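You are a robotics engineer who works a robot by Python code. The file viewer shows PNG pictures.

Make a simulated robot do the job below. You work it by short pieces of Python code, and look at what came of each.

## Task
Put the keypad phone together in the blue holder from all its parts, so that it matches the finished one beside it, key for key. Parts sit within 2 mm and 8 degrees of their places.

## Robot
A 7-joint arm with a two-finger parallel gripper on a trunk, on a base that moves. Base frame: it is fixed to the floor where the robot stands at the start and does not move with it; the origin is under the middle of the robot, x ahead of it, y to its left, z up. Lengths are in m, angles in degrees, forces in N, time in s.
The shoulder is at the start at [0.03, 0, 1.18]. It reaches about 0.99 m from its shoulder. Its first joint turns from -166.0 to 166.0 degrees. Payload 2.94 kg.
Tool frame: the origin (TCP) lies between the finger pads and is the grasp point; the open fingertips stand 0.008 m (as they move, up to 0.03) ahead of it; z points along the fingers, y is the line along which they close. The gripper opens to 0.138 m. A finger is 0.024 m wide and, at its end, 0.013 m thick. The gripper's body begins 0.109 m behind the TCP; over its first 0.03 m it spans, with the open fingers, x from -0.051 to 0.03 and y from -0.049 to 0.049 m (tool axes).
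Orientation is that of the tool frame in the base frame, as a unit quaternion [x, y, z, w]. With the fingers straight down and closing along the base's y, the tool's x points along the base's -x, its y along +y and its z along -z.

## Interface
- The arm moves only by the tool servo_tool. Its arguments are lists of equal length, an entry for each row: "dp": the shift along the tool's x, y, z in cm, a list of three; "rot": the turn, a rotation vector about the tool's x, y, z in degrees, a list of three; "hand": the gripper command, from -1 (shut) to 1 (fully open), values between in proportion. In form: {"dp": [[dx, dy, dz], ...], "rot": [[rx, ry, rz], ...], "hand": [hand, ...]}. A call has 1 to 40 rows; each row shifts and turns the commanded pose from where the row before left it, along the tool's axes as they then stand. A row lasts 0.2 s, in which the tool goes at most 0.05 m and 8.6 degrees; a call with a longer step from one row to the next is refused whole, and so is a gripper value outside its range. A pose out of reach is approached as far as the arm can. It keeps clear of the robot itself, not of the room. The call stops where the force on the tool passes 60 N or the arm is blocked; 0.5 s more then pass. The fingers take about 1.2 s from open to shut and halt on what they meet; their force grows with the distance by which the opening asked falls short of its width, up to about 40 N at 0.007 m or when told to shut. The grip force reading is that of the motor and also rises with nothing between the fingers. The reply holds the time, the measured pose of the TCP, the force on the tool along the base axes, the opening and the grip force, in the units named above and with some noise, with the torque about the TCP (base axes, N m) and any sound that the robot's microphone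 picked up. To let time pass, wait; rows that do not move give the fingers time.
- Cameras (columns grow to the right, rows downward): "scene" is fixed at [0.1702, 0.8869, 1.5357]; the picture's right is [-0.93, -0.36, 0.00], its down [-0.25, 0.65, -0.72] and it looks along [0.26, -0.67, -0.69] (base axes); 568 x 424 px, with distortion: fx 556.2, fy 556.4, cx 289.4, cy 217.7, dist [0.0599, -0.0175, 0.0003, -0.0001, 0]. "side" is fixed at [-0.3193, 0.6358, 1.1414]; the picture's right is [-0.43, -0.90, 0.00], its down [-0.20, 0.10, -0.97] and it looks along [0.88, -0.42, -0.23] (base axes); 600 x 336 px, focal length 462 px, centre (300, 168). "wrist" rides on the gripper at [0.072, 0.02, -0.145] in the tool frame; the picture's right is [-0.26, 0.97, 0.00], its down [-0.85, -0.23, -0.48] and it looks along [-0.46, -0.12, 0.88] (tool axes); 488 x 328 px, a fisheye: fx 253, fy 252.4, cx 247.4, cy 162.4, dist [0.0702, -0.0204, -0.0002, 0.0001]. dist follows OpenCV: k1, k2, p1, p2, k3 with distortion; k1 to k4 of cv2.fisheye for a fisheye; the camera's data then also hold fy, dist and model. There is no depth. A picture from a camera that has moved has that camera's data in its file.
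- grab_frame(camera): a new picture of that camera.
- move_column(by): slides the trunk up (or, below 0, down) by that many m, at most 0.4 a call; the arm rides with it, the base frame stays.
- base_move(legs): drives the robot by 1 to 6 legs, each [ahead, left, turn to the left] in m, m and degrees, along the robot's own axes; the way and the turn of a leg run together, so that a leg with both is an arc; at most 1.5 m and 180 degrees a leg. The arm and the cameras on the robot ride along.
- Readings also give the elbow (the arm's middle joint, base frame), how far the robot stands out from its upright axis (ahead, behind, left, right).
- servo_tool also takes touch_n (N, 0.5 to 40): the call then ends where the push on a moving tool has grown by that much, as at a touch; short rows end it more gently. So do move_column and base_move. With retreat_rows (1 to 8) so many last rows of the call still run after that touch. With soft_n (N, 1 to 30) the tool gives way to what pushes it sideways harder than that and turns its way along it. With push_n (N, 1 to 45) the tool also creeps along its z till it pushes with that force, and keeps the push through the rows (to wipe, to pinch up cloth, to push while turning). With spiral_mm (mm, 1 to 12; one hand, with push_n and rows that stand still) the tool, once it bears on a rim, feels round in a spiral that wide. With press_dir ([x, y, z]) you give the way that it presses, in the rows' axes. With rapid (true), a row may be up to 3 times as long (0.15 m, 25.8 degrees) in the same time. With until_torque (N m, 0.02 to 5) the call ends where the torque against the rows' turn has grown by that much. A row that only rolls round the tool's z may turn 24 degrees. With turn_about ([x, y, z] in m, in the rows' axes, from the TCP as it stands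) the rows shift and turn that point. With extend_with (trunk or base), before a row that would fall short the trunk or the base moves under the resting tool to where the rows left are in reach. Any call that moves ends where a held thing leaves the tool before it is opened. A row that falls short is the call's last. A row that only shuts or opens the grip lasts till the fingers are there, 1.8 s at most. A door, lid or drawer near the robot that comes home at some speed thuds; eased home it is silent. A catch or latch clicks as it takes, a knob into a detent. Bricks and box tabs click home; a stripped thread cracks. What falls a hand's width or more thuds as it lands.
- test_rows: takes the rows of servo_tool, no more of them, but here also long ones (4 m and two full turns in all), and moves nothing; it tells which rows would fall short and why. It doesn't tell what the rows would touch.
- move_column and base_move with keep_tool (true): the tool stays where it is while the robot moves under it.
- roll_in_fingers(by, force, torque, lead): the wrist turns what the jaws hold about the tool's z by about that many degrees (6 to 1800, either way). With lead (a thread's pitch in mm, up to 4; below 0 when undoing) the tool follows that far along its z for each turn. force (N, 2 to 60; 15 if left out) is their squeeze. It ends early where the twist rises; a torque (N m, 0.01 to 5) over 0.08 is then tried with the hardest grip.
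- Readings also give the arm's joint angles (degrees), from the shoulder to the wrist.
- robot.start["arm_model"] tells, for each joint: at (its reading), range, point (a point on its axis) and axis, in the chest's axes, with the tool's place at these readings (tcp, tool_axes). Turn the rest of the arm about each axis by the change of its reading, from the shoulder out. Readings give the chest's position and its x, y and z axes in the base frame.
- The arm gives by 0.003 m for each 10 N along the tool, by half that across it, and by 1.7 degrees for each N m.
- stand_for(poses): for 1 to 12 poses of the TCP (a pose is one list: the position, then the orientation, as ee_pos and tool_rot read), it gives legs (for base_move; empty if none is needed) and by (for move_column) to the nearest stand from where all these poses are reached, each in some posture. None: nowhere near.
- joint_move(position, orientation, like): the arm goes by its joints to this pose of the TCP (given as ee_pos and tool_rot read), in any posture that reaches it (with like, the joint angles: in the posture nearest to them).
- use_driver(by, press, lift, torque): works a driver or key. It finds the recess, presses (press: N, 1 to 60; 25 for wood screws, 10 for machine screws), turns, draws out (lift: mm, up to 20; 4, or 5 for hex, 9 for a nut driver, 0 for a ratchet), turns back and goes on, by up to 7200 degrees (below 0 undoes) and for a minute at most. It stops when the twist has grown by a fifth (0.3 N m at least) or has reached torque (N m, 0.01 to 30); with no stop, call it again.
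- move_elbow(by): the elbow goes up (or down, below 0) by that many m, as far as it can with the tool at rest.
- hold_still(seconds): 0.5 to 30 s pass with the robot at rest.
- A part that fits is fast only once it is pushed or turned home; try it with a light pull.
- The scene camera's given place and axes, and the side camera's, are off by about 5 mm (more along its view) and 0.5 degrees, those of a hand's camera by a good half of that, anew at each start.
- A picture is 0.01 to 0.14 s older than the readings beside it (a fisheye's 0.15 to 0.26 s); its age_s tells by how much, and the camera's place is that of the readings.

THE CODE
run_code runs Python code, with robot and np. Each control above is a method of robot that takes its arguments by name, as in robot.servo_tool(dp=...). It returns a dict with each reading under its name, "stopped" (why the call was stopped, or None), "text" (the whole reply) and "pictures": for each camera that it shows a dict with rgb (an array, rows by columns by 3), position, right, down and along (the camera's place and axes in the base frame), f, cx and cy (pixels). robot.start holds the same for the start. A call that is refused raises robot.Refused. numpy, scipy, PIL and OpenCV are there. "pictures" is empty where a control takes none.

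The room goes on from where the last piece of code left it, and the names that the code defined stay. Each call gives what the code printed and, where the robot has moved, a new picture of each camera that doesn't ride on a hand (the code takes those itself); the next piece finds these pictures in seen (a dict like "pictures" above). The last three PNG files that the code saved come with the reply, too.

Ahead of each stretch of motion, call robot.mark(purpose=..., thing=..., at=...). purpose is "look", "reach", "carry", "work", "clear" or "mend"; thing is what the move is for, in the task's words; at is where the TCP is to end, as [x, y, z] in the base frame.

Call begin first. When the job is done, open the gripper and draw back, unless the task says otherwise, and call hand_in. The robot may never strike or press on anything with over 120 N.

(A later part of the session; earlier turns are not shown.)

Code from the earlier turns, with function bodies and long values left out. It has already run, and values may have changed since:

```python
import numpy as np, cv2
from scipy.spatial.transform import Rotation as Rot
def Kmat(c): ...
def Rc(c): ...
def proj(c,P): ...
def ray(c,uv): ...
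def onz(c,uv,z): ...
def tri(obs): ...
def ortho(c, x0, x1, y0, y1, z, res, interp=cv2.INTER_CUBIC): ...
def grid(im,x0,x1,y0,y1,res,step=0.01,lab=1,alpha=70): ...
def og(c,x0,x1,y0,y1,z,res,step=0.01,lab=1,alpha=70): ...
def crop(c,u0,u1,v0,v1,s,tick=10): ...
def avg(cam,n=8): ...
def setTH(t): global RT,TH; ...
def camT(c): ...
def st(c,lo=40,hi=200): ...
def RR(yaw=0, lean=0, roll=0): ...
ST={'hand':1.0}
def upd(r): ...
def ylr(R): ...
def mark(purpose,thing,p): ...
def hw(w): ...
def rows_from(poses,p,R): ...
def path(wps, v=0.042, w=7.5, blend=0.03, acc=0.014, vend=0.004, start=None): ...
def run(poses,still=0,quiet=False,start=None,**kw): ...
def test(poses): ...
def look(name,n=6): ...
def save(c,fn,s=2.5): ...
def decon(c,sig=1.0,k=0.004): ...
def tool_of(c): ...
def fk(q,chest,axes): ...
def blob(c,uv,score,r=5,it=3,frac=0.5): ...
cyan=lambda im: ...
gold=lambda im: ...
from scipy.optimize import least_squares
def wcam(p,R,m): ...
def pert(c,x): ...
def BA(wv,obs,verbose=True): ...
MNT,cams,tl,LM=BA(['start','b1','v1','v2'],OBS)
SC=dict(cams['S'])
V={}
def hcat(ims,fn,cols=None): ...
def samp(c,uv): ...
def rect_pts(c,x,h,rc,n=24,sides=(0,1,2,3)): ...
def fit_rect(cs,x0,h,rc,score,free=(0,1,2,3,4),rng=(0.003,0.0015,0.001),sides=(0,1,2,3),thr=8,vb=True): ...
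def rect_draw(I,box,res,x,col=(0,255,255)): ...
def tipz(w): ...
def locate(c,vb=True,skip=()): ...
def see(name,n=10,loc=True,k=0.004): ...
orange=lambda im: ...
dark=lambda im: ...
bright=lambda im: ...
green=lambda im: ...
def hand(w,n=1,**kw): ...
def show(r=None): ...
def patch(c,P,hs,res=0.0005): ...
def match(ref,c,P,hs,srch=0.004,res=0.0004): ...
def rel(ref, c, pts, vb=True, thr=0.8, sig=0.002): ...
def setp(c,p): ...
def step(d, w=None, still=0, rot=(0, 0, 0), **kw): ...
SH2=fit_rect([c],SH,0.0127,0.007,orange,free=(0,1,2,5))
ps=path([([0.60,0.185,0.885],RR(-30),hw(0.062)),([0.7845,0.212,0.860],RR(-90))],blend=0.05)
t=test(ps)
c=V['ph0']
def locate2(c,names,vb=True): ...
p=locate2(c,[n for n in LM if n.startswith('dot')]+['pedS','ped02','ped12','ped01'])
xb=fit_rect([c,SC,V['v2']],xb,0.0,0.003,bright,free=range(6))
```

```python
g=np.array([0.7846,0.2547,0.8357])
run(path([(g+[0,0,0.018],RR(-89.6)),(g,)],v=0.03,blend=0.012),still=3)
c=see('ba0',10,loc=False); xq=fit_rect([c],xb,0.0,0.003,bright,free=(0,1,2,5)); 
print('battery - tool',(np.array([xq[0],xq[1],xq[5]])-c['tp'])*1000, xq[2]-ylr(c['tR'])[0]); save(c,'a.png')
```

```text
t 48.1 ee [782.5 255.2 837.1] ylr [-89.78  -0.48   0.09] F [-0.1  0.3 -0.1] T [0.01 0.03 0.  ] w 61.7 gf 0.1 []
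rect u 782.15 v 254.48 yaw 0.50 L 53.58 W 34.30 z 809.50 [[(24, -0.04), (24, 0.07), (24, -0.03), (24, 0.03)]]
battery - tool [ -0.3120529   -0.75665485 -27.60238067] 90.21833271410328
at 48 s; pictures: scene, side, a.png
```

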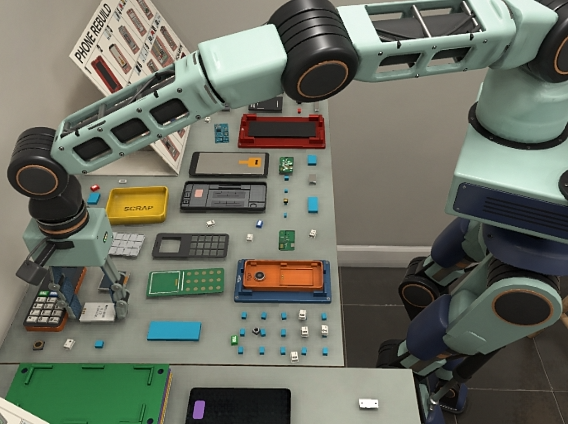

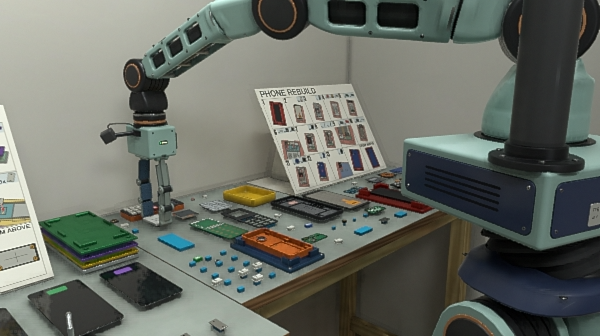

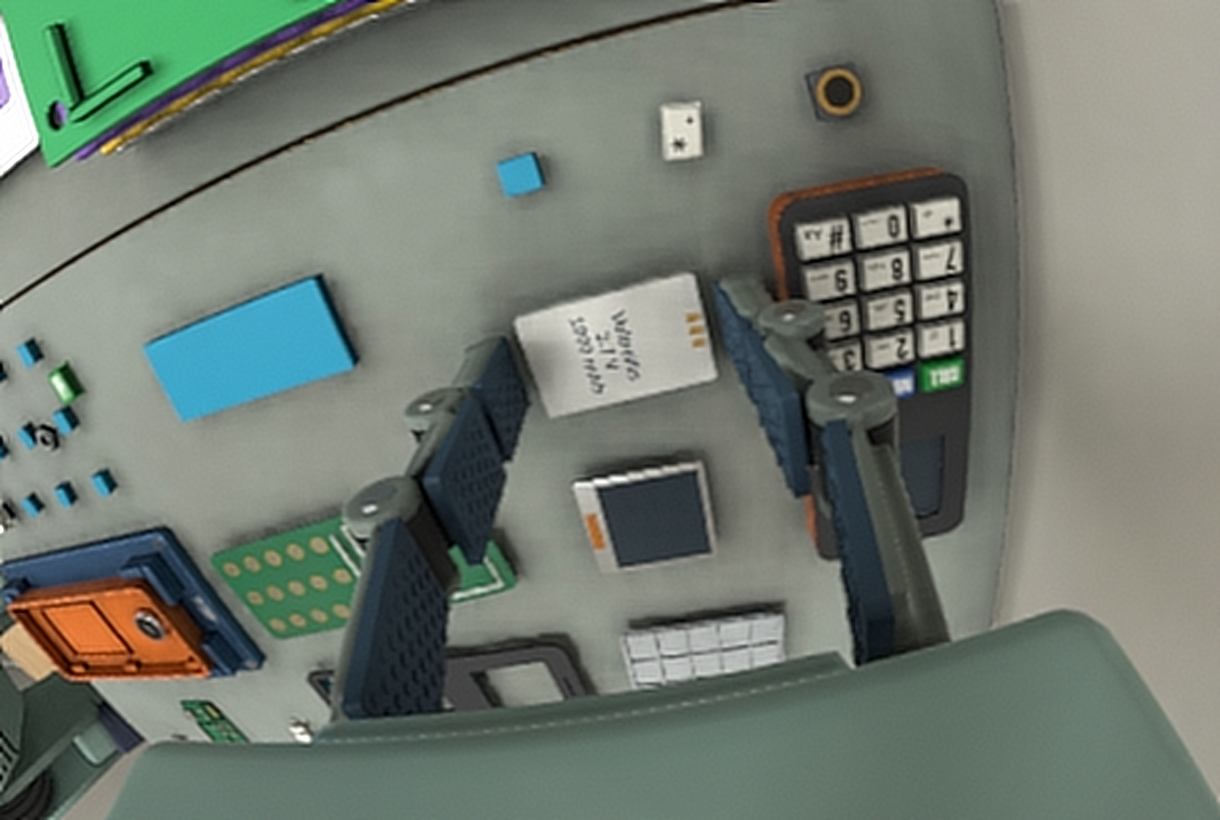

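```python
c=V['ba0']; p=locate2(c,['dot%d%d'%(i,j) for i in range(1,5) for j in range(3)]+['pedS','ped02','ped12','ped01']); setp(c,p); ST['p']=p
xq=fit_rect([c,V['ph0']],xb,0.0,0.003,bright,free=range(6))
dz=(xq[5]-0.0032+tipz(0.053))-p[2]; print('dz',dz*1000)
step([xq[0]-p[0],xq[1]-p[1],float(np.clip(dz,-0.002,0.001))])
hand(0.049); step([0,0,0],still=1)
c=see('ba1',8,loc=False); xb2=xq.copy(); xq=fit_rect([c],xq,0.0,0.003,bright,free=(0,1,2,5)); 
offb=np.array([xq[0],xq[1],xq[5]])-c['tp']; print('battery - tool',offb*1000, xq[2]-ylr(c['tR'])[0])
```

```text
locate2 n 16 tool [785.09 255.18 836.81] -ee [ 2.62 -0.06 -0.29] medres 0.06
rect u 784.73 v 254.78 yaw 0.48 L 53.26 W 34.19 z 810.08 [[(24, 0.12), (24, 0.04), (24, -0.15), (24, 0.01)], [(24, -0.08), (24, -0.0), (24, 0.08), (24, -0.01)]]
dz -0.538765654415907
t 48.5 ee [782.6 253.9 838.8] ylr [-89.78  -0.48   0.09] F [ 0.1 -0.4 -0.1] T [-0.   -0.01  0.01] w 61.7 gf 0.0 []
t 49.3 ee [782.6 253.9 838.9] ylr [-89.78  -0.48   0.09] F [-0.1  0.1 -0.2] T [ 0.01  0.01 -0.01] w 52.8 gf 15.4 []
t 49.8 ee [782.6 253.9 838.9] ylr [-89.78  -0.48   0.09] F [-0.1 -0.2 -0.1] T [0.01 0.01 0.02] w 52.8 gf 15.5 []
rect u 782.55 v 254.17 yaw 0.20 L 53.26 W 34.19 z 812.05 [[(24, -0.06), (24, 0.05), (23, -0.07), (24, 0.04)]]
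battery - tool [ -0.06023476   0.26437179 -26.84782561] 89.77489243884203
at 50 s; pictures: scene, side
```

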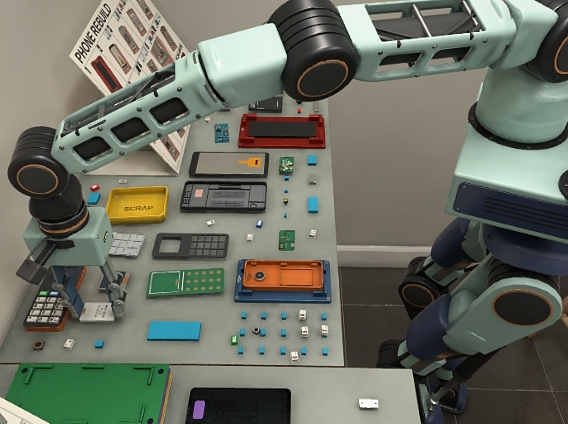

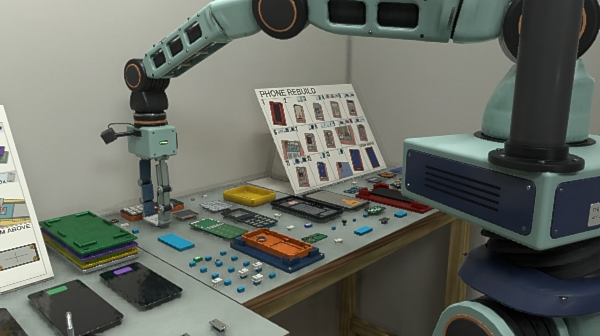

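```python
ST['p']=np.array([xb2[0],xb2[1],xb2[5]])-offb
tg=np.array([0.47205,0.1788,0.8225])-offb
mark('carry','battery',tg-[0,0,0.005])
run(path([(ST['p']+[0,0,0.045],),(tg+[0,0,0.03],RR(-89.45)),(tg,)],blend=0.025),still=3)
c=see('ba2',10); save(c,'a.png')
SH2=fit_rect([c],SH2,0.0127,0.007,orange,free=(0,1,2,5))
xq=fit_rect([c],[*(c['tp']+offb)[:2],0.3,xb2[3],xb2[4],(c['tp']+offb)[2]],0.0,0.003,lambda im:im[...,2],free=(0,1,2,5))
og(c,0.42,0.57,0.14,0.22,0.814,0.00013,0.005,2,30).save('b.png')
```

```text
t 53.1 ee [470.2 178.4 849.7] ylr [-8.963e+01  3.000e-02  1.600e-01] F [ 0.2  0.  -0.3] T [-0.05  0.03 -0.01] w 52.8 gf 15.9 []
locate n 4 tool [471.77 178.48 849.01] -ee [ 1.59  0.09 -0.69] ylr [-8.971e+01  1.600e-01  5.000e-02] medres 0.02
rect u 494.05 v 178.77 yaw 0.25 L 131.91 W 58.19 z 821.64 [[(24, 0.08), (22, -0.21), (10, 0.16), (17, -0.27)]]
rect u 471.72 v 178.69 yaw 0.26 L 53.26 W 34.19 z 822.71 [[(24, -0.14), (21, 0.26), (24, -0.13), (24, 0.24)]]
at 53 s; pictures: scene, side, a.png, b.png
```

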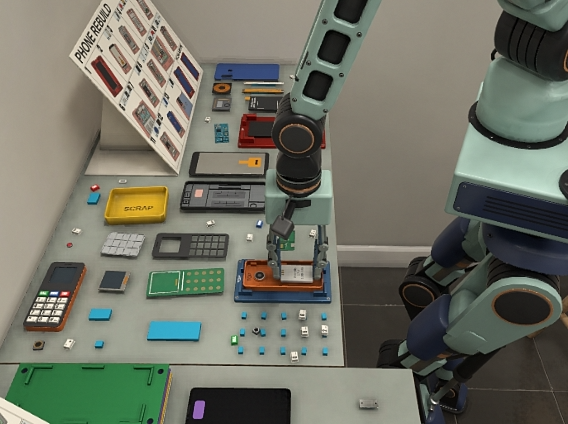

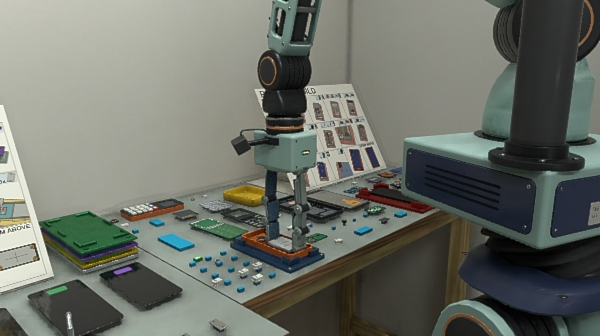

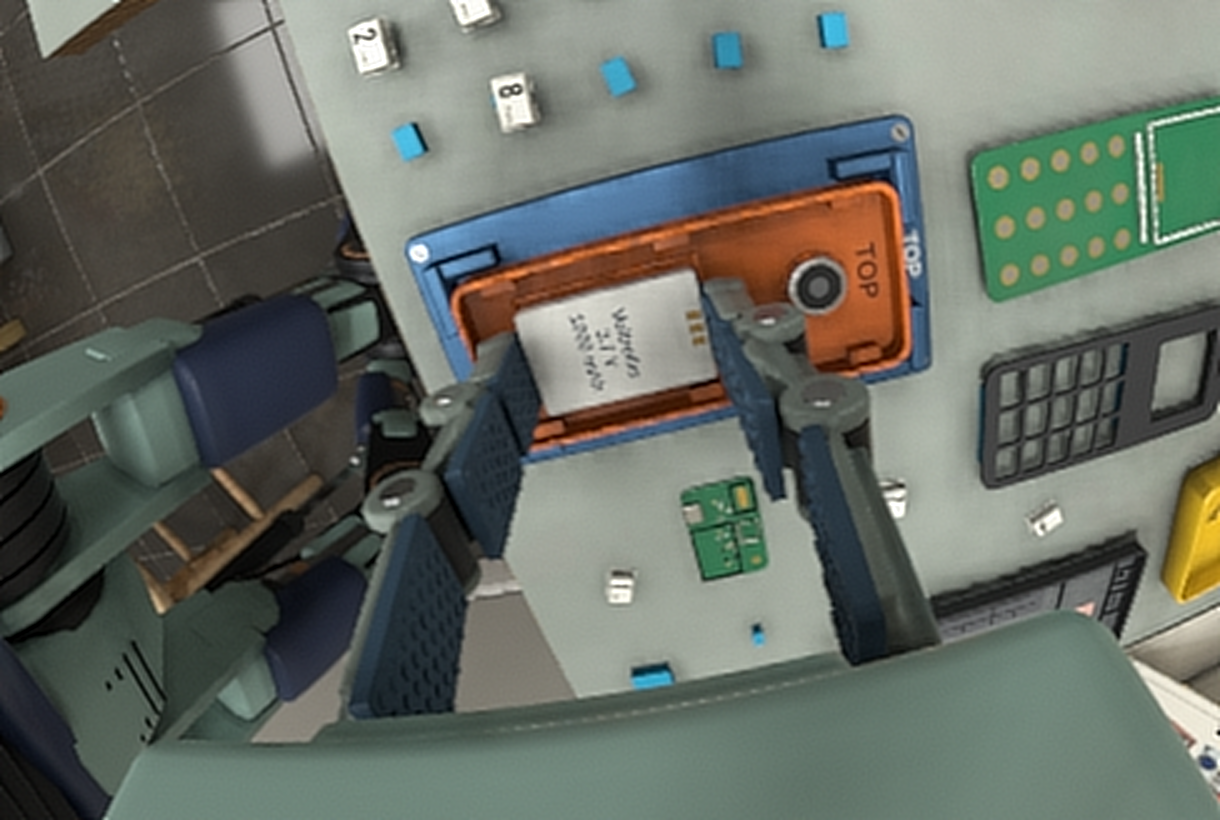

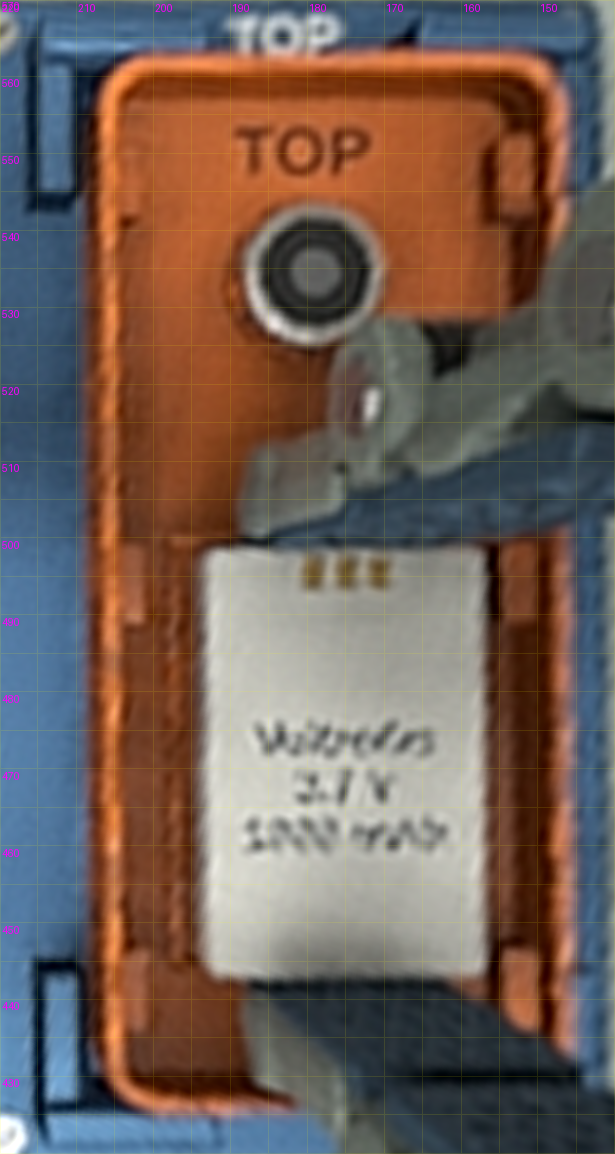

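```python
r=step([[0.0004,0,-0.0012]]+[[0,0,-0.0012]]*9,touch_n=8)
c=see('ba3',10)
SH3=fit_rect([c],SH2,0.0127,0.007,orange,free=(0,1,2,5))
xq=fit_rect([c],[*(c['tp']+offb)[:2],0.3,xb2[3],xb2[4],(c['tp']+offb)[2]],0.0,0.003,lambda im:im[...,2],free=(0,1,2,5))
og(c,0.42,0.52,0.14,0.22,0.814,0.0001,0.005,2,30).save('b.png')
```

```text
t 55.1 ee [470.6 179.1 845.7] ylr [-8.963e+01  3.000e-02  1.600e-01] F [0.4 0.6 0.4] T [ 0.03  0.03 -0.01] w 52.8 gf 15.6 ['stopped in row 7: the force on the tool changed by as much as was asked; the commanded pose now lies on the ro']
locate n 4 tool [471.84 178.7  844.81] -ee [ 1.29 -0.39 -0.89] ylr [-8.971e+01  4.000e-02  1.000e-02] medres 0.01
rect u 494.07 v 178.72 yaw 0.33 L 131.91 W 58.19 z 821.34 [[(24, 0.06), (23, -0.2), (10, 0.15), (16, -0.33)]]
rect u 471.79 v 179.02 yaw 0.21 L 53.26 W 34.19 z 818.54 [[(24, -0.12), (24, 0.11), (24, -0.11), (24, 0.15)]]
at 55 s; pictures: scene, side, b.png
```

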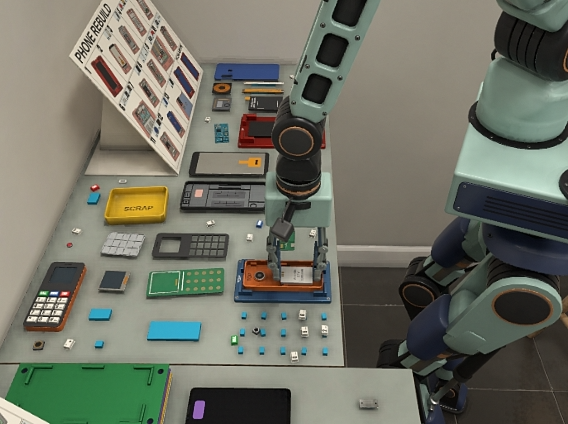

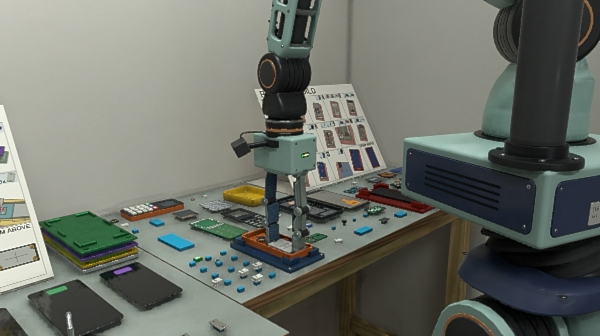

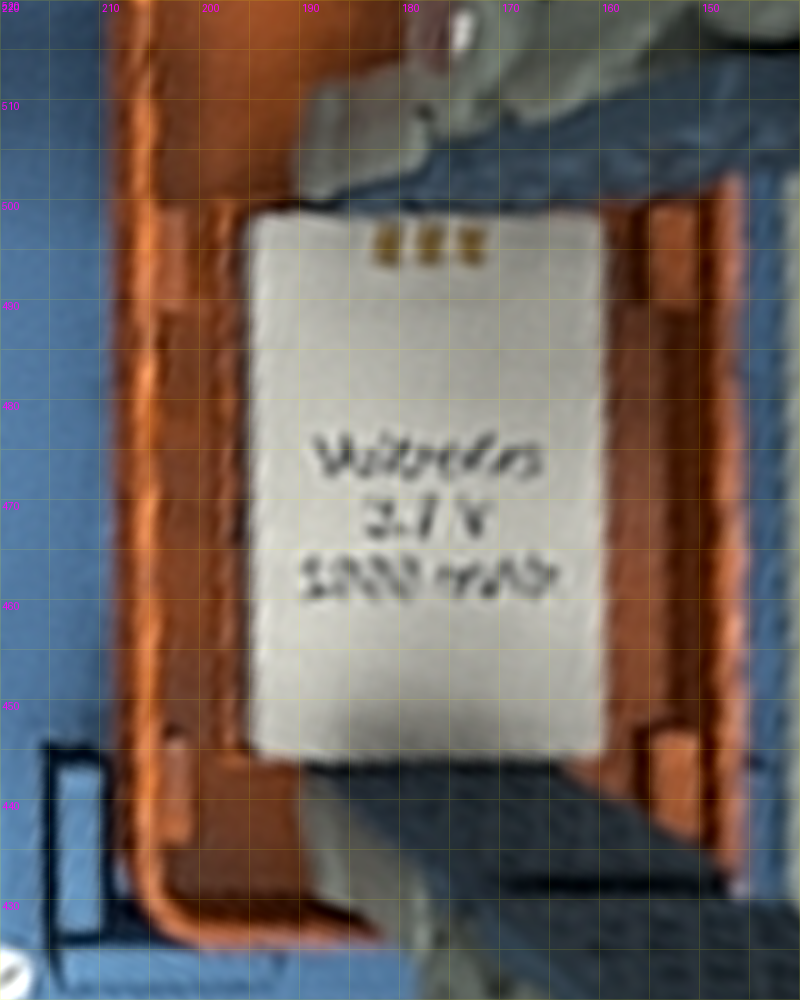

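```python
mark('clear','battery',ST['p']+[0,0,0.008])
hand(0.056)
step([[0,0,0.004],[0,0,0.005]])
mark('work','battery',[0.472,0.179,0.846])
step([[0,0,0],[0,0,0],[0,0,-0.001]],w=0.012,still=1)
r=step([[0,0,-0.0013]]*11,touch_n=12)
c=see('ba4',8)
print('tips at',(c['tp'][2]-tipz(0.012))*1000)
xq=fit_rect([c],xq,0.0,0.003,lambda im:im[...,2],free=(0,1,2,5))
og(c,0.42,0.52,0.14,0.22,0.8175,0.0001,0.005,2,30).save('b.png')
xbd=fit_rect([V['ph0'],V['ba2'],V['sh0'],SC],[0.657,0.187,5.3,0.126,0.052,0.8058],0.0012,0.006,green,free=range(6))
```

```text
t 55.6 ee [470.4 179.  845.7] ylr [-8.963e+01  3.000e-02  1.600e-01] F [0.1 0.  0.2] T [-0.   -0.01 -0.02] w 55.9 gf 0.0 []
t 56.4 ee [470.1 179.6 854.6] ylr [-8.963e+01  3.000e-02  1.600e-01] F [-0.8  0.3 -0.3] T [-0.01  0.03 -0.02] w 55.9 gf 0.1 []
t 57.7 ee [470.5 178.9 853.7] ylr [-8.963e+01  3.000e-02  1.600e-01] F [-0.3  0.7  0.2] T [ 0.03 -0.02  0.  ] w 11.8 gf 0.1 []
t 60.2 ee [469.7 179.1 847.1] ylr [-8.963e+01  3.000e-02  1.600e-01] F [-0.6  1.2  1.6] T [0.02 0.   0.  ] w 11.8 gf 0.1 ['stopped in row 10: the force on the tool changed by as much as was asked; the commanded pose now lies on the r']
locate n 4 tool [472.03 178.32 846.11] -ee [ 2.33 -0.78 -0.99] ylr [-8.968e+01  8.000e-02  4.000e-02] medres 0.03
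tips at 816.986334856729
rect u 471.69 v 178.74 yaw 0.51 L 53.26 W 34.19 z 815.91 [[(17, 0.01), (24, -0.02), (14, 0.01), (9, -0.07)]]
rect u 658.12 v 188.00 yaw 5.42 L 127.01 W 52.33 z 805.79 [[(7, -0.07), (24, 0.01), (24, -0.01), (11, -0.05)], [(0, None), (22, 0.07), (24, 0.05), (22, -0.09)], [(0, None), (13, -0.23), (24, -0.09), (15, 0.02)], [(24, 0.02), (22, 0.08), (24, 0.23), (11, 0.17)]]
at 60 s; pictures: scene, side, b.png
```

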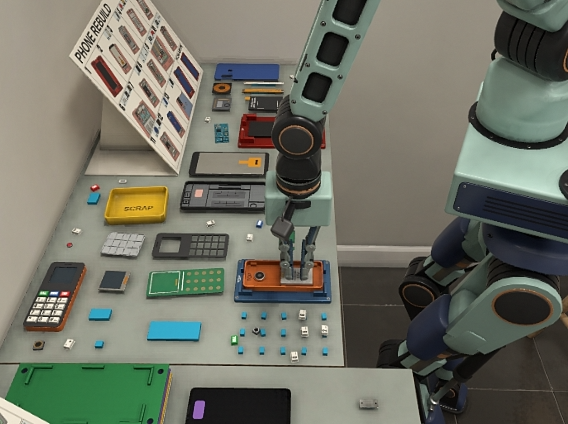

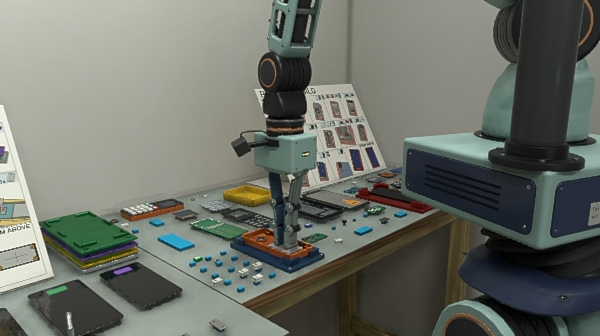

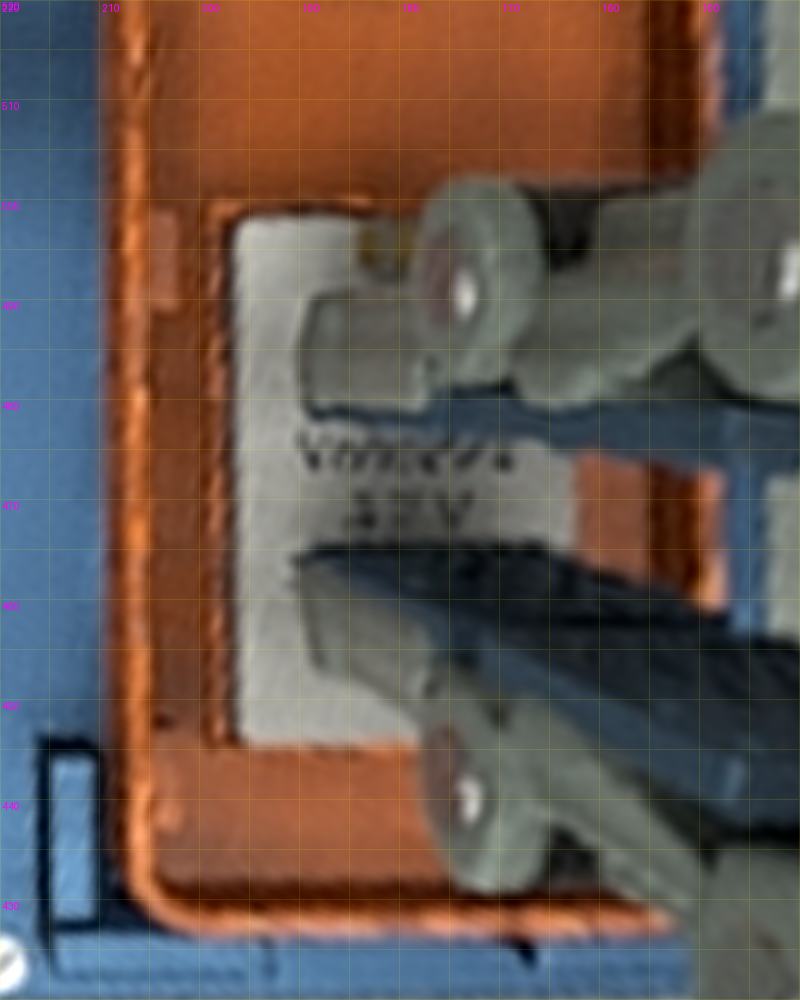

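```python
_tz=tipz
def tipz(w): return 0.0308-(0.072-np.sqrt(0.072**2-(w/2-0.0172)**2))
p=ST['p'].copy(); g=np.array([0.6581,0.1880,0.8027+tipz(0.052)])
mark('reach','board',g)
run(path([(p+[0,0,0.03],None,hw(0.02)),(g+[-0.02,0,0.04],RR(5.4),hw(0.061)),(g+[0,0,0.012],)],blend=0.02),still=3)
c=see('bd0',10,loc=False)
p=locate2(c,[n for n in LM if n.startswith('dot')]+['pedS','ped02']); setp(c,p); ST['p']=p
xq=fit_rect([c],xbd,0.0012,0.006,green,free=(0,1,2,5)); save(c,'a.png')
```

```text
t 64.5 ee [656.  188.1 845.4] ylr [ 5.48 -0.    0.  ] F [-0.   0.3  0.3] T [0.   0.   0.01] w 61.3 gf 0.1 []
locate2 n 16 tool [656.63 187.77 844.96] -ee [ 0.6  -0.34 -0.44] medres 0.07
rect u 657.84 v 187.83 yaw 5.35 L 127.01 W 52.33 z 805.85 [[(24, -0.06), (24, 0.23), (24, -0.05), (24, 0.17)]]
at 65 s; pictures: scene, side, a.png
```

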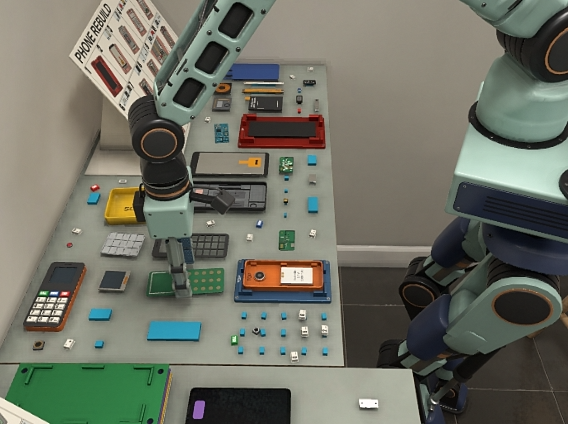

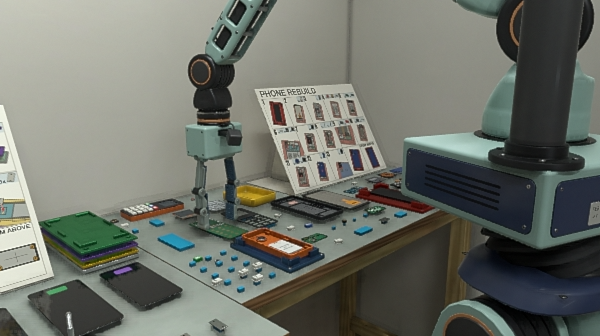

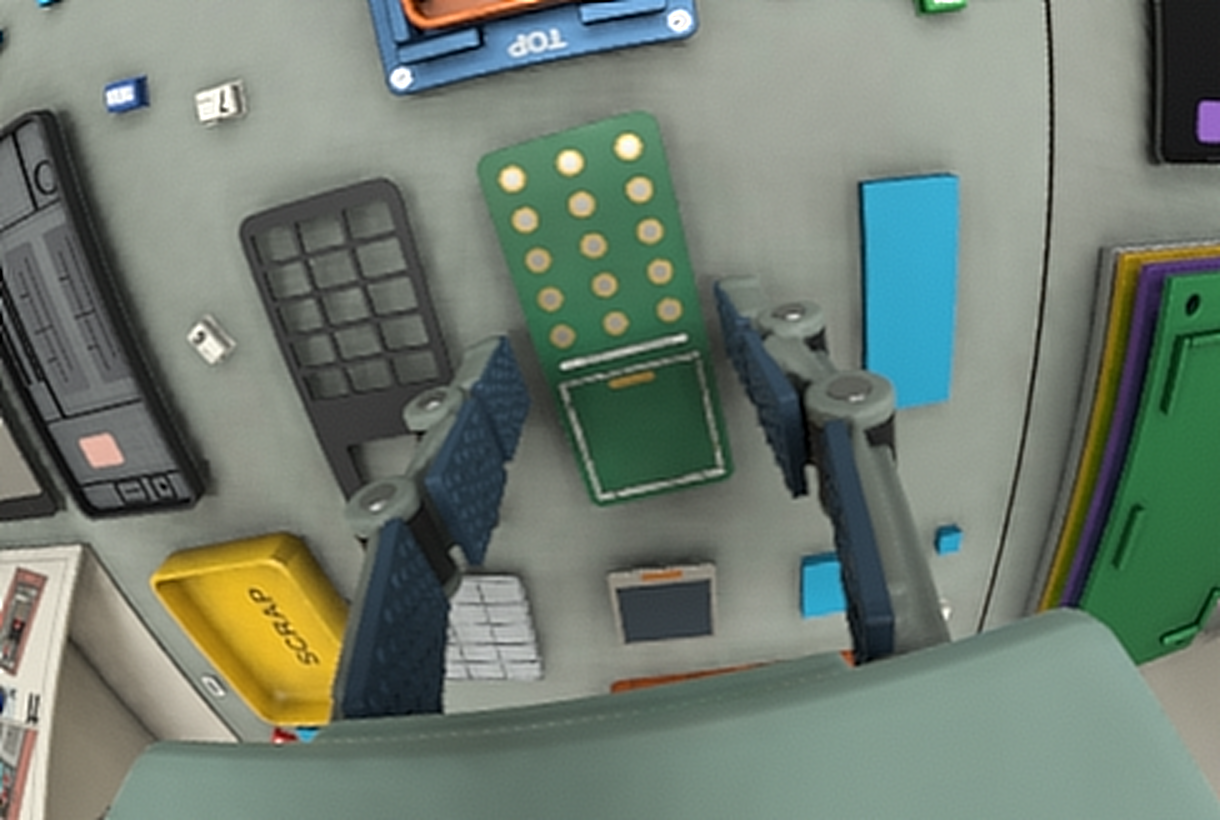

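```python
def camL(c,u,v,yaw):
    M=Rot.from_euler('z',-yaw,degrees=True).as_matrix(); d=dict(c); d['position']=M@(np.asarray(c['position'])-[u,v,0])
    for k in ('right','down','along'): d[k]=M@np.asarray(c[k])
    return d
def toL(P,u,v,yaw): return Rot.from_euler('z',-yaw,degrees=True).as_matrix()@(np.asarray(P)-[u,v,0])
def fromL(P,u,v,yaw): return Rot.from_euler('z',yaw,degrees=True).as_matrix()@np.asarray(P,float)+[u,v,0]
xbd=fit_rect([c,V['ph0'],V['ba2']],xq,0.0012,0.006,green,free=range(6))
for n in ('dot00','dot01','dot02','dot21','dot40','dot41','dot42'): print(n,(toL(LM[n],*xbd[:3])*1000).round(2))
hcat([og(camL(V[k],*xbd[:3]),-0.068,0.068,-0.032,0.032,0.8058,0.00012,0.005,2,30) for k in ('bd0','ph0','ba2')],'b.png')
g=np.array([xbd[0],xbd[1],0.8028+tipz(0.052)])
run(path([(g,RR(5.4))],v=0.008),still=1)
hand(0.0485); step([0,0,0],still=1)
c=see('bd1',8,loc=False)
p=locate2(c,[n for n in LM if n.startswith('dot')]+['pedS']); setp(c,p); ST['p']=p
xq=fit_rect([c],xbd,0.0012,0.006,green,free=(0,1,2,5)); offd=np.array([xq[0],xq[1],xq[5]])-c['tp']; print(offd*1000,xq[2]-ylr(c['tR'])[0])
```

```text
rect u 657.96 v 187.89 yaw 5.28 L 126.91 W 52.58 z 805.67 [[(24, -0.01), (24, 0.05), (24, 0.11), (24, 0.16)], [(7, 0.06), (24, -0.03), (24, 0.01), (11, -0.11)], [(0, None), (22, -0.02), (24, -0.12), (22, -0.16)]]
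dot00 [ -4.15  17.   805.82]
dot01 [-4.070e+00 -4.000e-02  8.058e+02]
dot02 [ -4.08 -17.18 805.81]
dot21 [-2.9310e+01 -1.6000e-01  8.0581e+02]
dot40 [-54.59  17.   805.83]
dot41 [-5.4570e+01 -1.1000e-01  8.0582e+02]
dot42 [-54.63 -17.07 805.8 ]
t 65.3 ee [658.8 189.1 833.4] ylr [ 5.48 -0.    0.  ] F [0.1 0.1 1.5] T [ 0.04  0.02 -0.01] w 61.3 gf 0.1 []
t 66.4 ee [658.3 189.1 833.4] ylr [ 5.48 -0.    0.  ] F [-0.   0.3  0.1] T [-0.02 -0.02 -0.01] w 52.7 gf 19.4 []
t 66.9 ee [658.3 189.2 833.4] ylr [ 5.48 -0.    0.  ] F [ 0.1 -0.3 -0.2] T [-0.01 -0.03 -0.03] w 52.7 gf 19.0 []
locate2 n 16 tool [657.8  188.02 832.57] -ee [-0.54 -1.15 -0.83] medres 0.08
rect u 657.86 v 187.81 yaw 5.36 L 126.91 W 52.58 z 805.84 [[(24, -0.03), (22, 0.08), (24, -0.01), (23, 0.04)]]
[  0.06246382  -0.20707266 -26.73024408] -0.22651900107850587
at 67 s; pictures: scene, side, b.png
```

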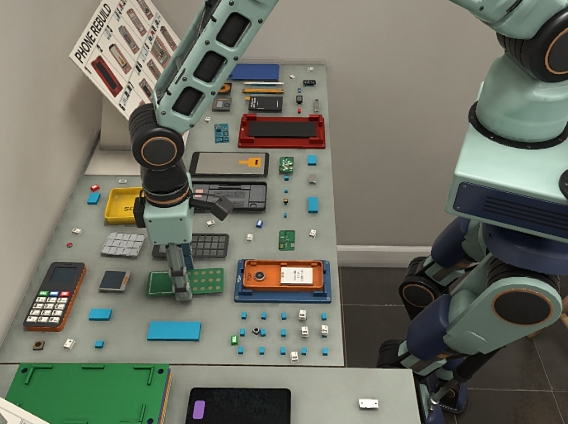

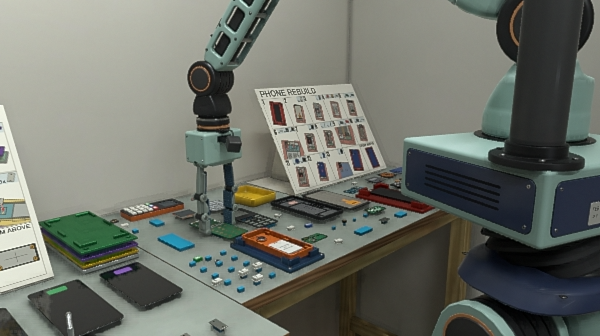

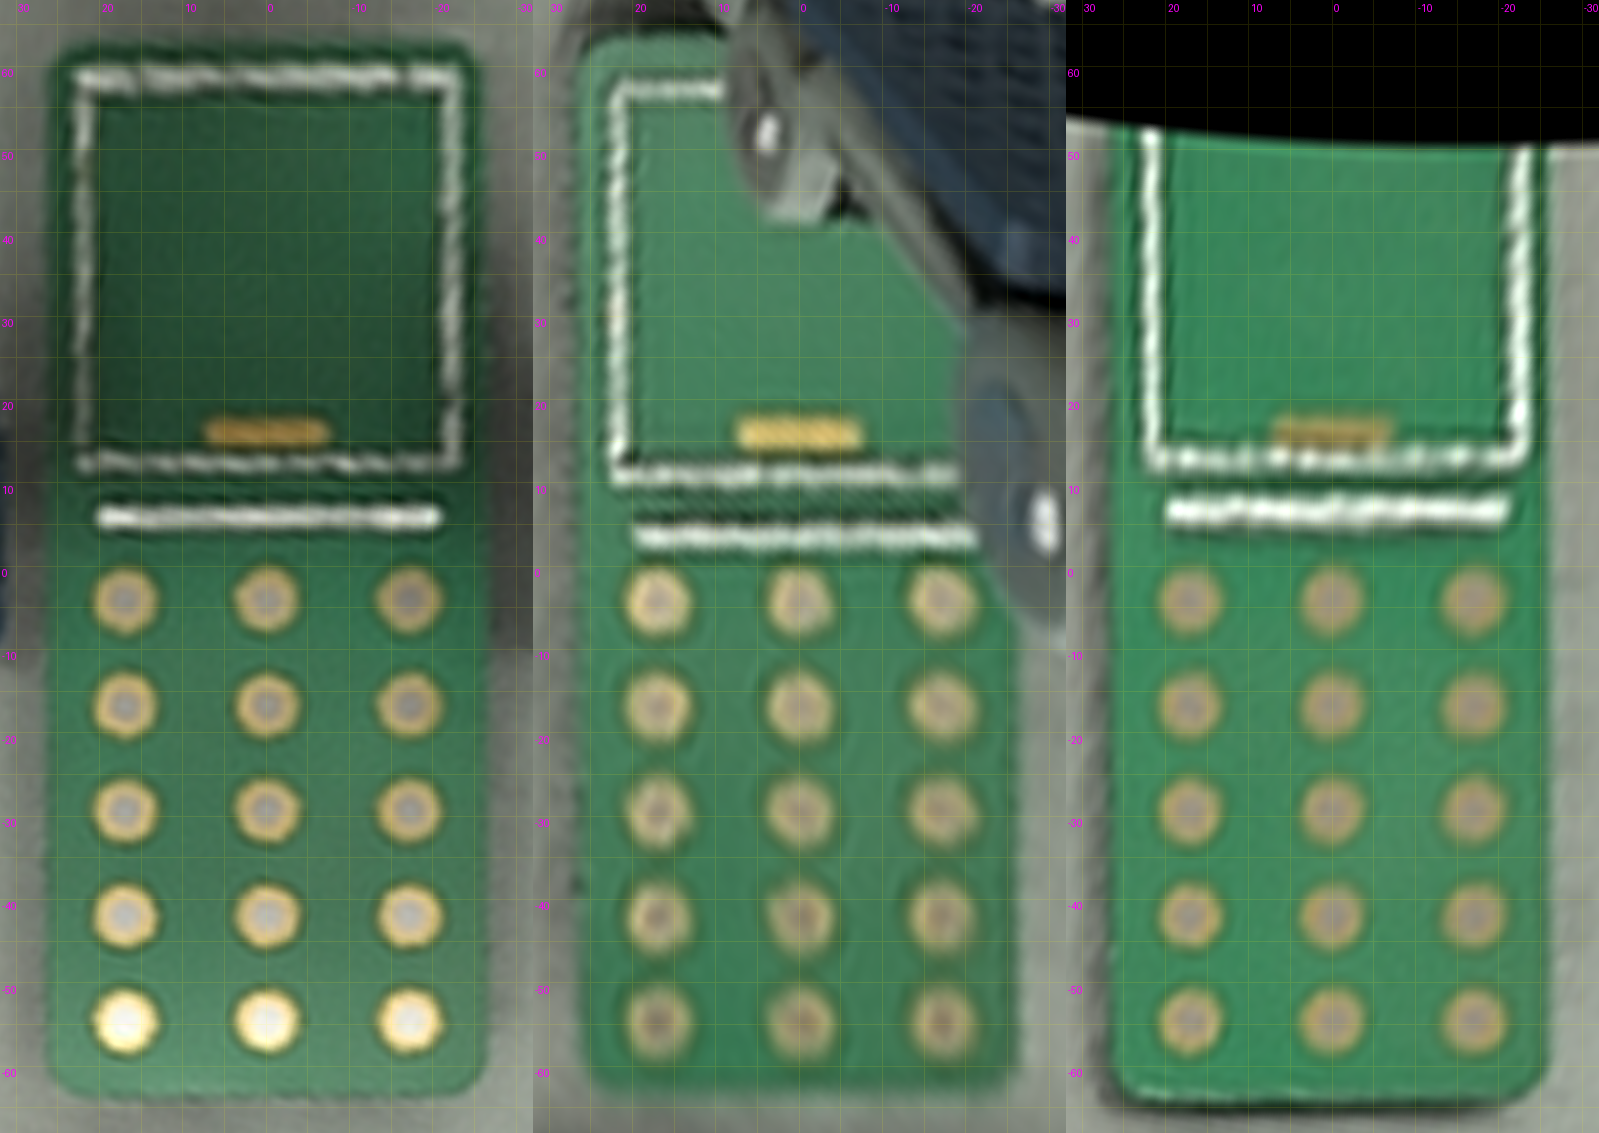

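```python
tg=np.array([0.494,0.17885,0.8545])-np.r_[offd[:2],0]
mark('carry','board',tg-[0,0,0.003])
run(path([(ST['p']+[0,0,0.045],),(tg+[0,0,0.02],RR(0.55)),(tg,)],blend=0.02),still=3)
c=see('bd2',10); save(c,'a.png')
SH3=fit_rect([c],SH2,0.0127,0.007,orange,free=(0,1,2),sides=(1,2,3))
xq=fit_rect([c],[*(c['tp']+offd)[:2],0.3,xbd[3],xbd[4],(c['tp']+offd)[2]],0.0012,0.006,green,free=(0,1,2,5))
og(c,0.415,0.575,0.14,0.22,0.8216,0.00013,0.005,2,30).save('b.png')
```

```text
t 69.4 ee [493.3 181.  857.4] ylr [ 0.46 -0.43  0.2 ] F [ 0.   0.2 -0.1] T [0.   0.   0.05] w 52.7 gf 18.9 []
locate n 11 tool [494.87 179.27 856.6 ] -ee [ 1.54 -1.71 -0.8 ] ylr [ 0.52 -0.28  0.16] medres 0.08
rect u 493.68 v 178.54 yaw 0.06 L 131.91 W 58.19 z 821.64 [[(17, 0.4), (24, -0.02), (19, 0.25)]]
rect u 494.24 v 179.31 yaw 0.25 L 126.91 W 52.58 z 829.80 [[(24, 0.04), (21, -0.14), (24, 0.04), (24, -0.19)]]
at 69 s; pictures: scene, side, a.png, b.png
```

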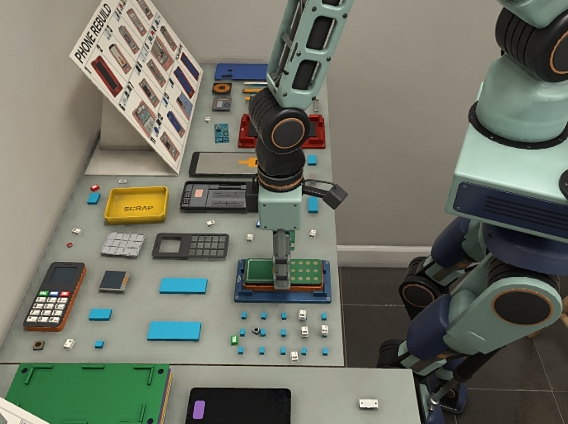

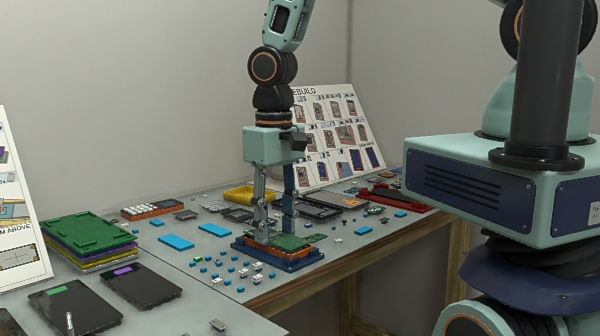

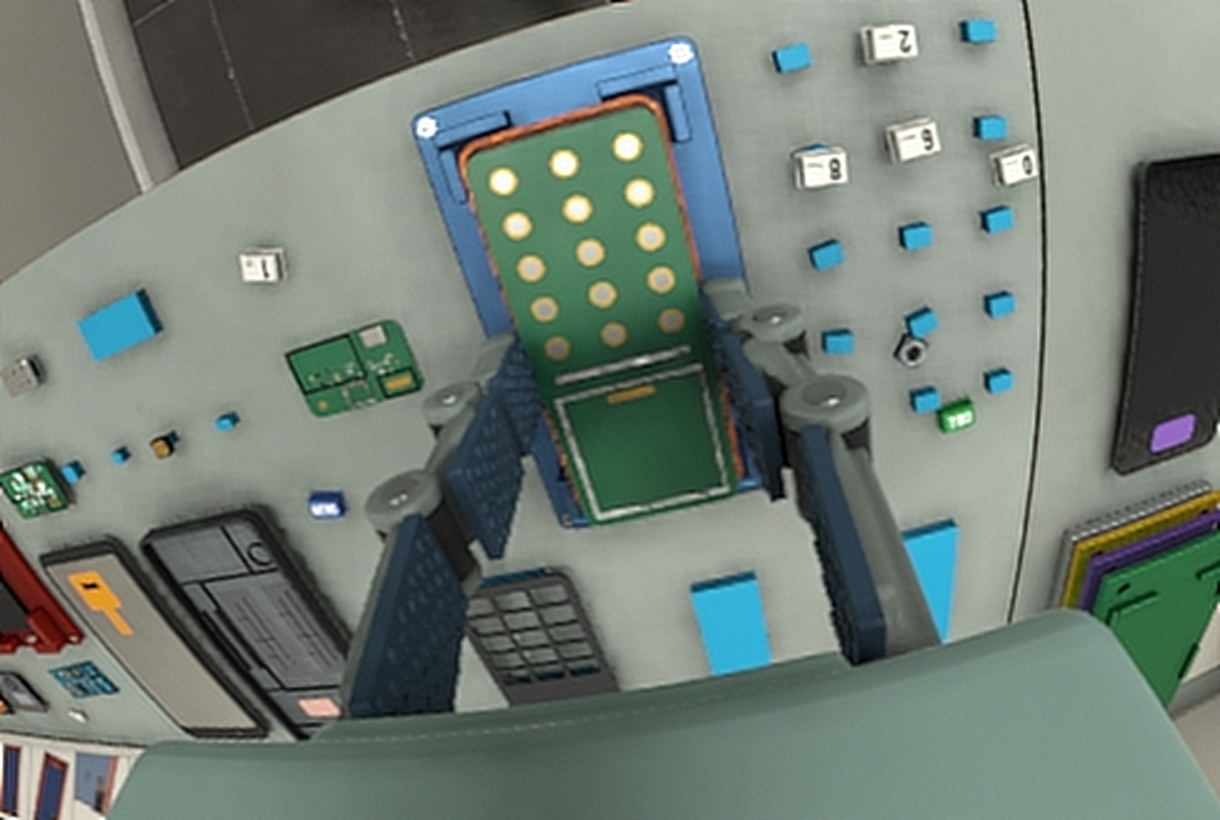

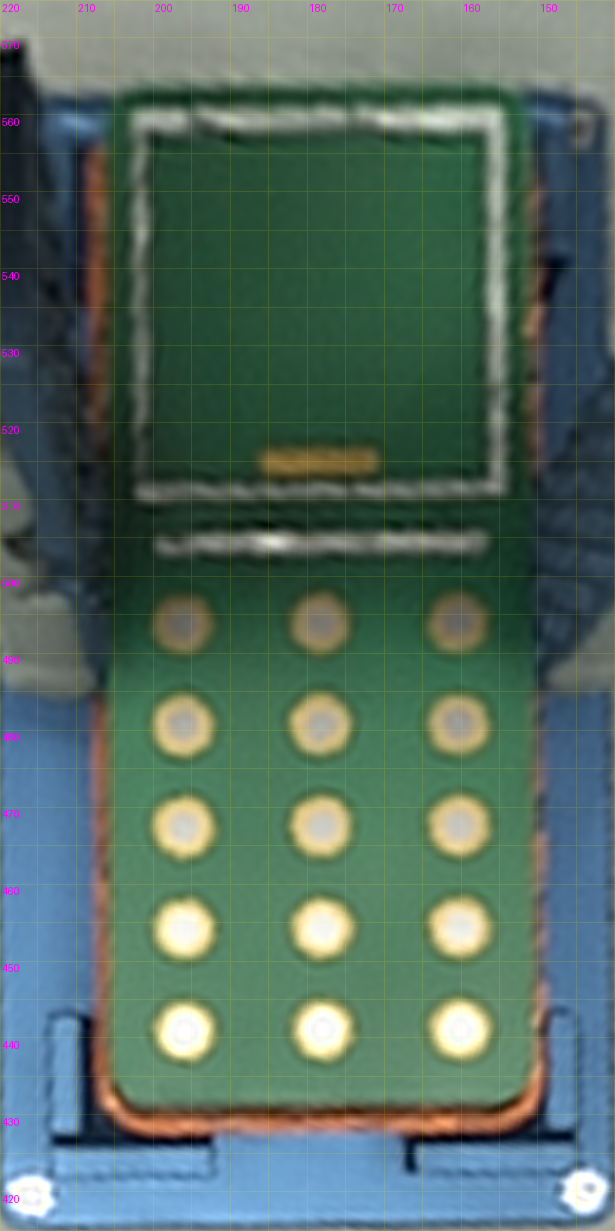

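```python
DOTS=np.array([[-0.0041-0.012625*i,0.01705*(1-j),0] for i in range(5) for j in range(3)])
def boardpose(c,x0,idx=range(15)):
    raw=dict(rgb=c['raw']); x=np.array([x0[0],x0[1],x0[5],x0[2],0,0]); idx=list(idx)
    W=lambda x: Rot.from_euler('ZYX',x[3:],degrees=True).apply(DOTS[idx])+x[:3]
    for it in range(2):
        uv=np.array([blob(raw,q,gold,r=7) for q in proj(c,W(x))])
        s=least_squares(lambda x:(proj(c,W(x))-uv).ravel(),x,loss='cauchy',f_scale=0.2,x_scale=[.001]*3+[1]*3); x=s.x
    print('board',(x[:3]*1000).round(2),'ypr',x[3:].round(2),'res',np.median(np.abs(s.fun)).round(2)); return x
boardpose(V['bd1'],xbd); boardpose(V['bd2'],xq)
step([[-0.0004,-0.0006,-0.002]],rot=(0,0,0.08))
r=step([[0,0,-0.001]]*8,touch_n=3)
c=see('bd3',10)
xq=fit_rect([c],[*(c['tp']+offd)[:2],0.3,xbd[3],xbd[4],(c['tp']+offd)[2]],0.0012,0.006,green,free=(0,1,2,5)); boardpose(c,xq)
SH3=fit_rect([c],SH2,0.0127,0.007,orange,free=(0,1,2),sides=(1,2,3))
og(c,0.415,0.575,0.14,0.22,0.8216,0.00013,0.005,2,30).save('b.png')
```

```text
board [657.93 187.9  805.76] ypr [5.4  0.3  0.14] res 0.03
board [494.89 179.19 828.91] ypr [ 0.22  1.68 -0.37] res 0.05
t 70.0 ee [494.  180.4 855.6] ylr [ 0.46 -0.43  0.2 ] F [ 0.2 -0.3 -0.2] T [ 0.01  0.02 -0.02] w 52.7 gf 19.1 []
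t 71.3 ee [492.6 180.3 853.6] ylr [ 0.46 -0.43  0.2 ] F [-0.2 -0.2  0.5] T [-0.03 -0.01 -0.01] w 52.7 gf 18.8 ['stopped in row 4: the force on the tool changed by as much as was asked; the commanded pose now lies on the ro']
locate n 11 tool [494.51 179.09 853.02] -ee [ 1.86 -1.18 -0.58] ylr [ 0.47 -0.42  0.14] medres 0.1
rect u 493.78 v 179.15 yaw 0.30 L 126.91 W 52.58 z 826.57 [[(24, -0.02), (21, -0.02), (24, 0.01), (24, -0.04)]]
board [494.46 178.99 825.32] ypr [ 0.17  1.73 -0.37] res 0.04
rect u 493.65 v 178.62 yaw 0.12 L 131.91 W 58.19 z 821.64 [[(18, 0.32), (24, -0.0), (19, 0.28)]]
at 71 s; pictures: scene, side, b.png
```

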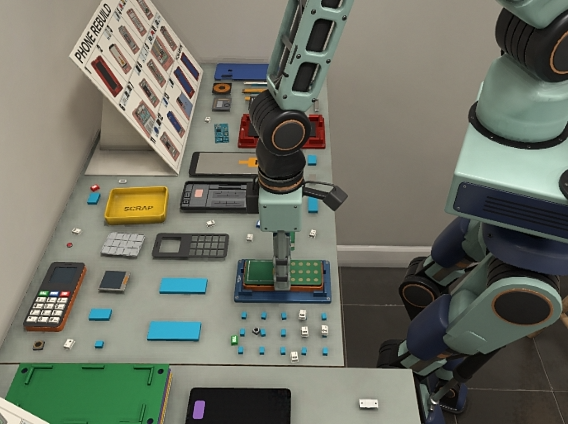

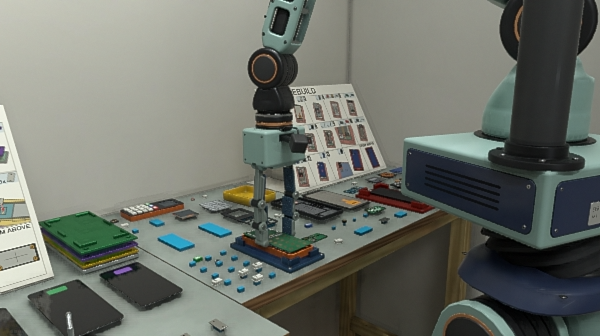

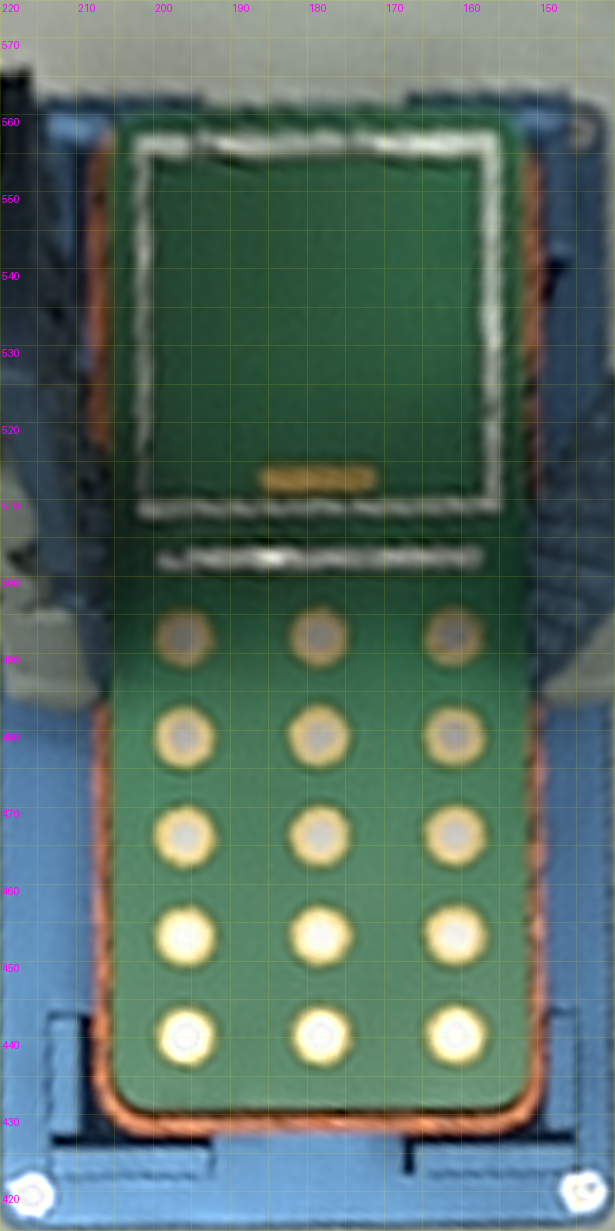

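```python
step([[-0.0003,-0.0002,0.0005],[-0.0004,-0.0002,0],[0,0,-0.0004]],still=3)
c=see('bd4',10); xx=boardpose(c,xq)
SH3=fit_rect([c],SH2,0.0127,0.007,orange,free=(0,1,2),sides=(1,2,3))
print('err',(xx[:2]-SH3[:2])*1000)
if np.abs(xx[:2]-SH3[:2]).max()<0.00042:
    mark('clear','board',ST['p']+[0,0,0.012])
    hand(0.060)
    step([[0,0,0.005],[0,0,0.006]],still=3)
    c=see('bd5',10); xq=fit_rect([c],[0.4938,0.1787,0.3,xbd[3],xbd[4],0.8188],0.0,0.006,green,free=(0,1,2,5)); boardpose(c,xq)
    og(c,0.415,0.575,0.14,0.22,0.8188,0.00013,0.005,2,30).save('b.png')
```

```text
t 72.6 ee [493.5 180.7 853.8] ylr [ 0.46 -0.43  0.2 ] F [ 0.4 -0.1  0.5] T [-0.02 -0.   -0.03] w 52.7 gf 18.9 []
locate n 11 tool [493.43 178.98 853.33] -ee [-0.12 -1.7  -0.47] ylr [ 0.52 -0.4   0.06] medres 0.08
board [493.4  178.84 825.65] ypr [ 0.23  1.68 -0.51] res 0.04
rect u 493.78 v 178.50 yaw 0.14 L 131.91 W 58.19 z 821.64 [[(15, 0.33), (24, -0.03), (19, 0.25)]]
err [-0.38132277  0.34213774]
t 73.2 ee [493.6 180.6 853.9] ylr [ 0.44 -0.09  0.13] F [ 0.1 -0.2 -0. ] T [0.01 0.02 0.02] w 60.4 gf 0.0 []
t 74.3 ee [493.4 180.1 864. ] ylr [ 0.44 -0.2   0.15] F [ 0.  -0.  -0.1] T [-0.01  0.   -0.02] w 60.4 gf 0.0 []
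locate n 11 tool [493.44 178.61 863.93] -ee [ 0.   -1.47 -0.07] ylr [ 0.36 -0.19  0.06] medres 0.08
rect u 493.46 v 178.78 yaw 0.59 L 126.91 W 52.58 z 819.86 [[(24, -0.07), (24, 0.21), (24, -0.05), (24, 0.24)]]
board [493.66 178.74 817.87] ypr [ 0.67  1.2  -0.29] res 0.02
at 74 s; pictures: scene, side, b.png
```

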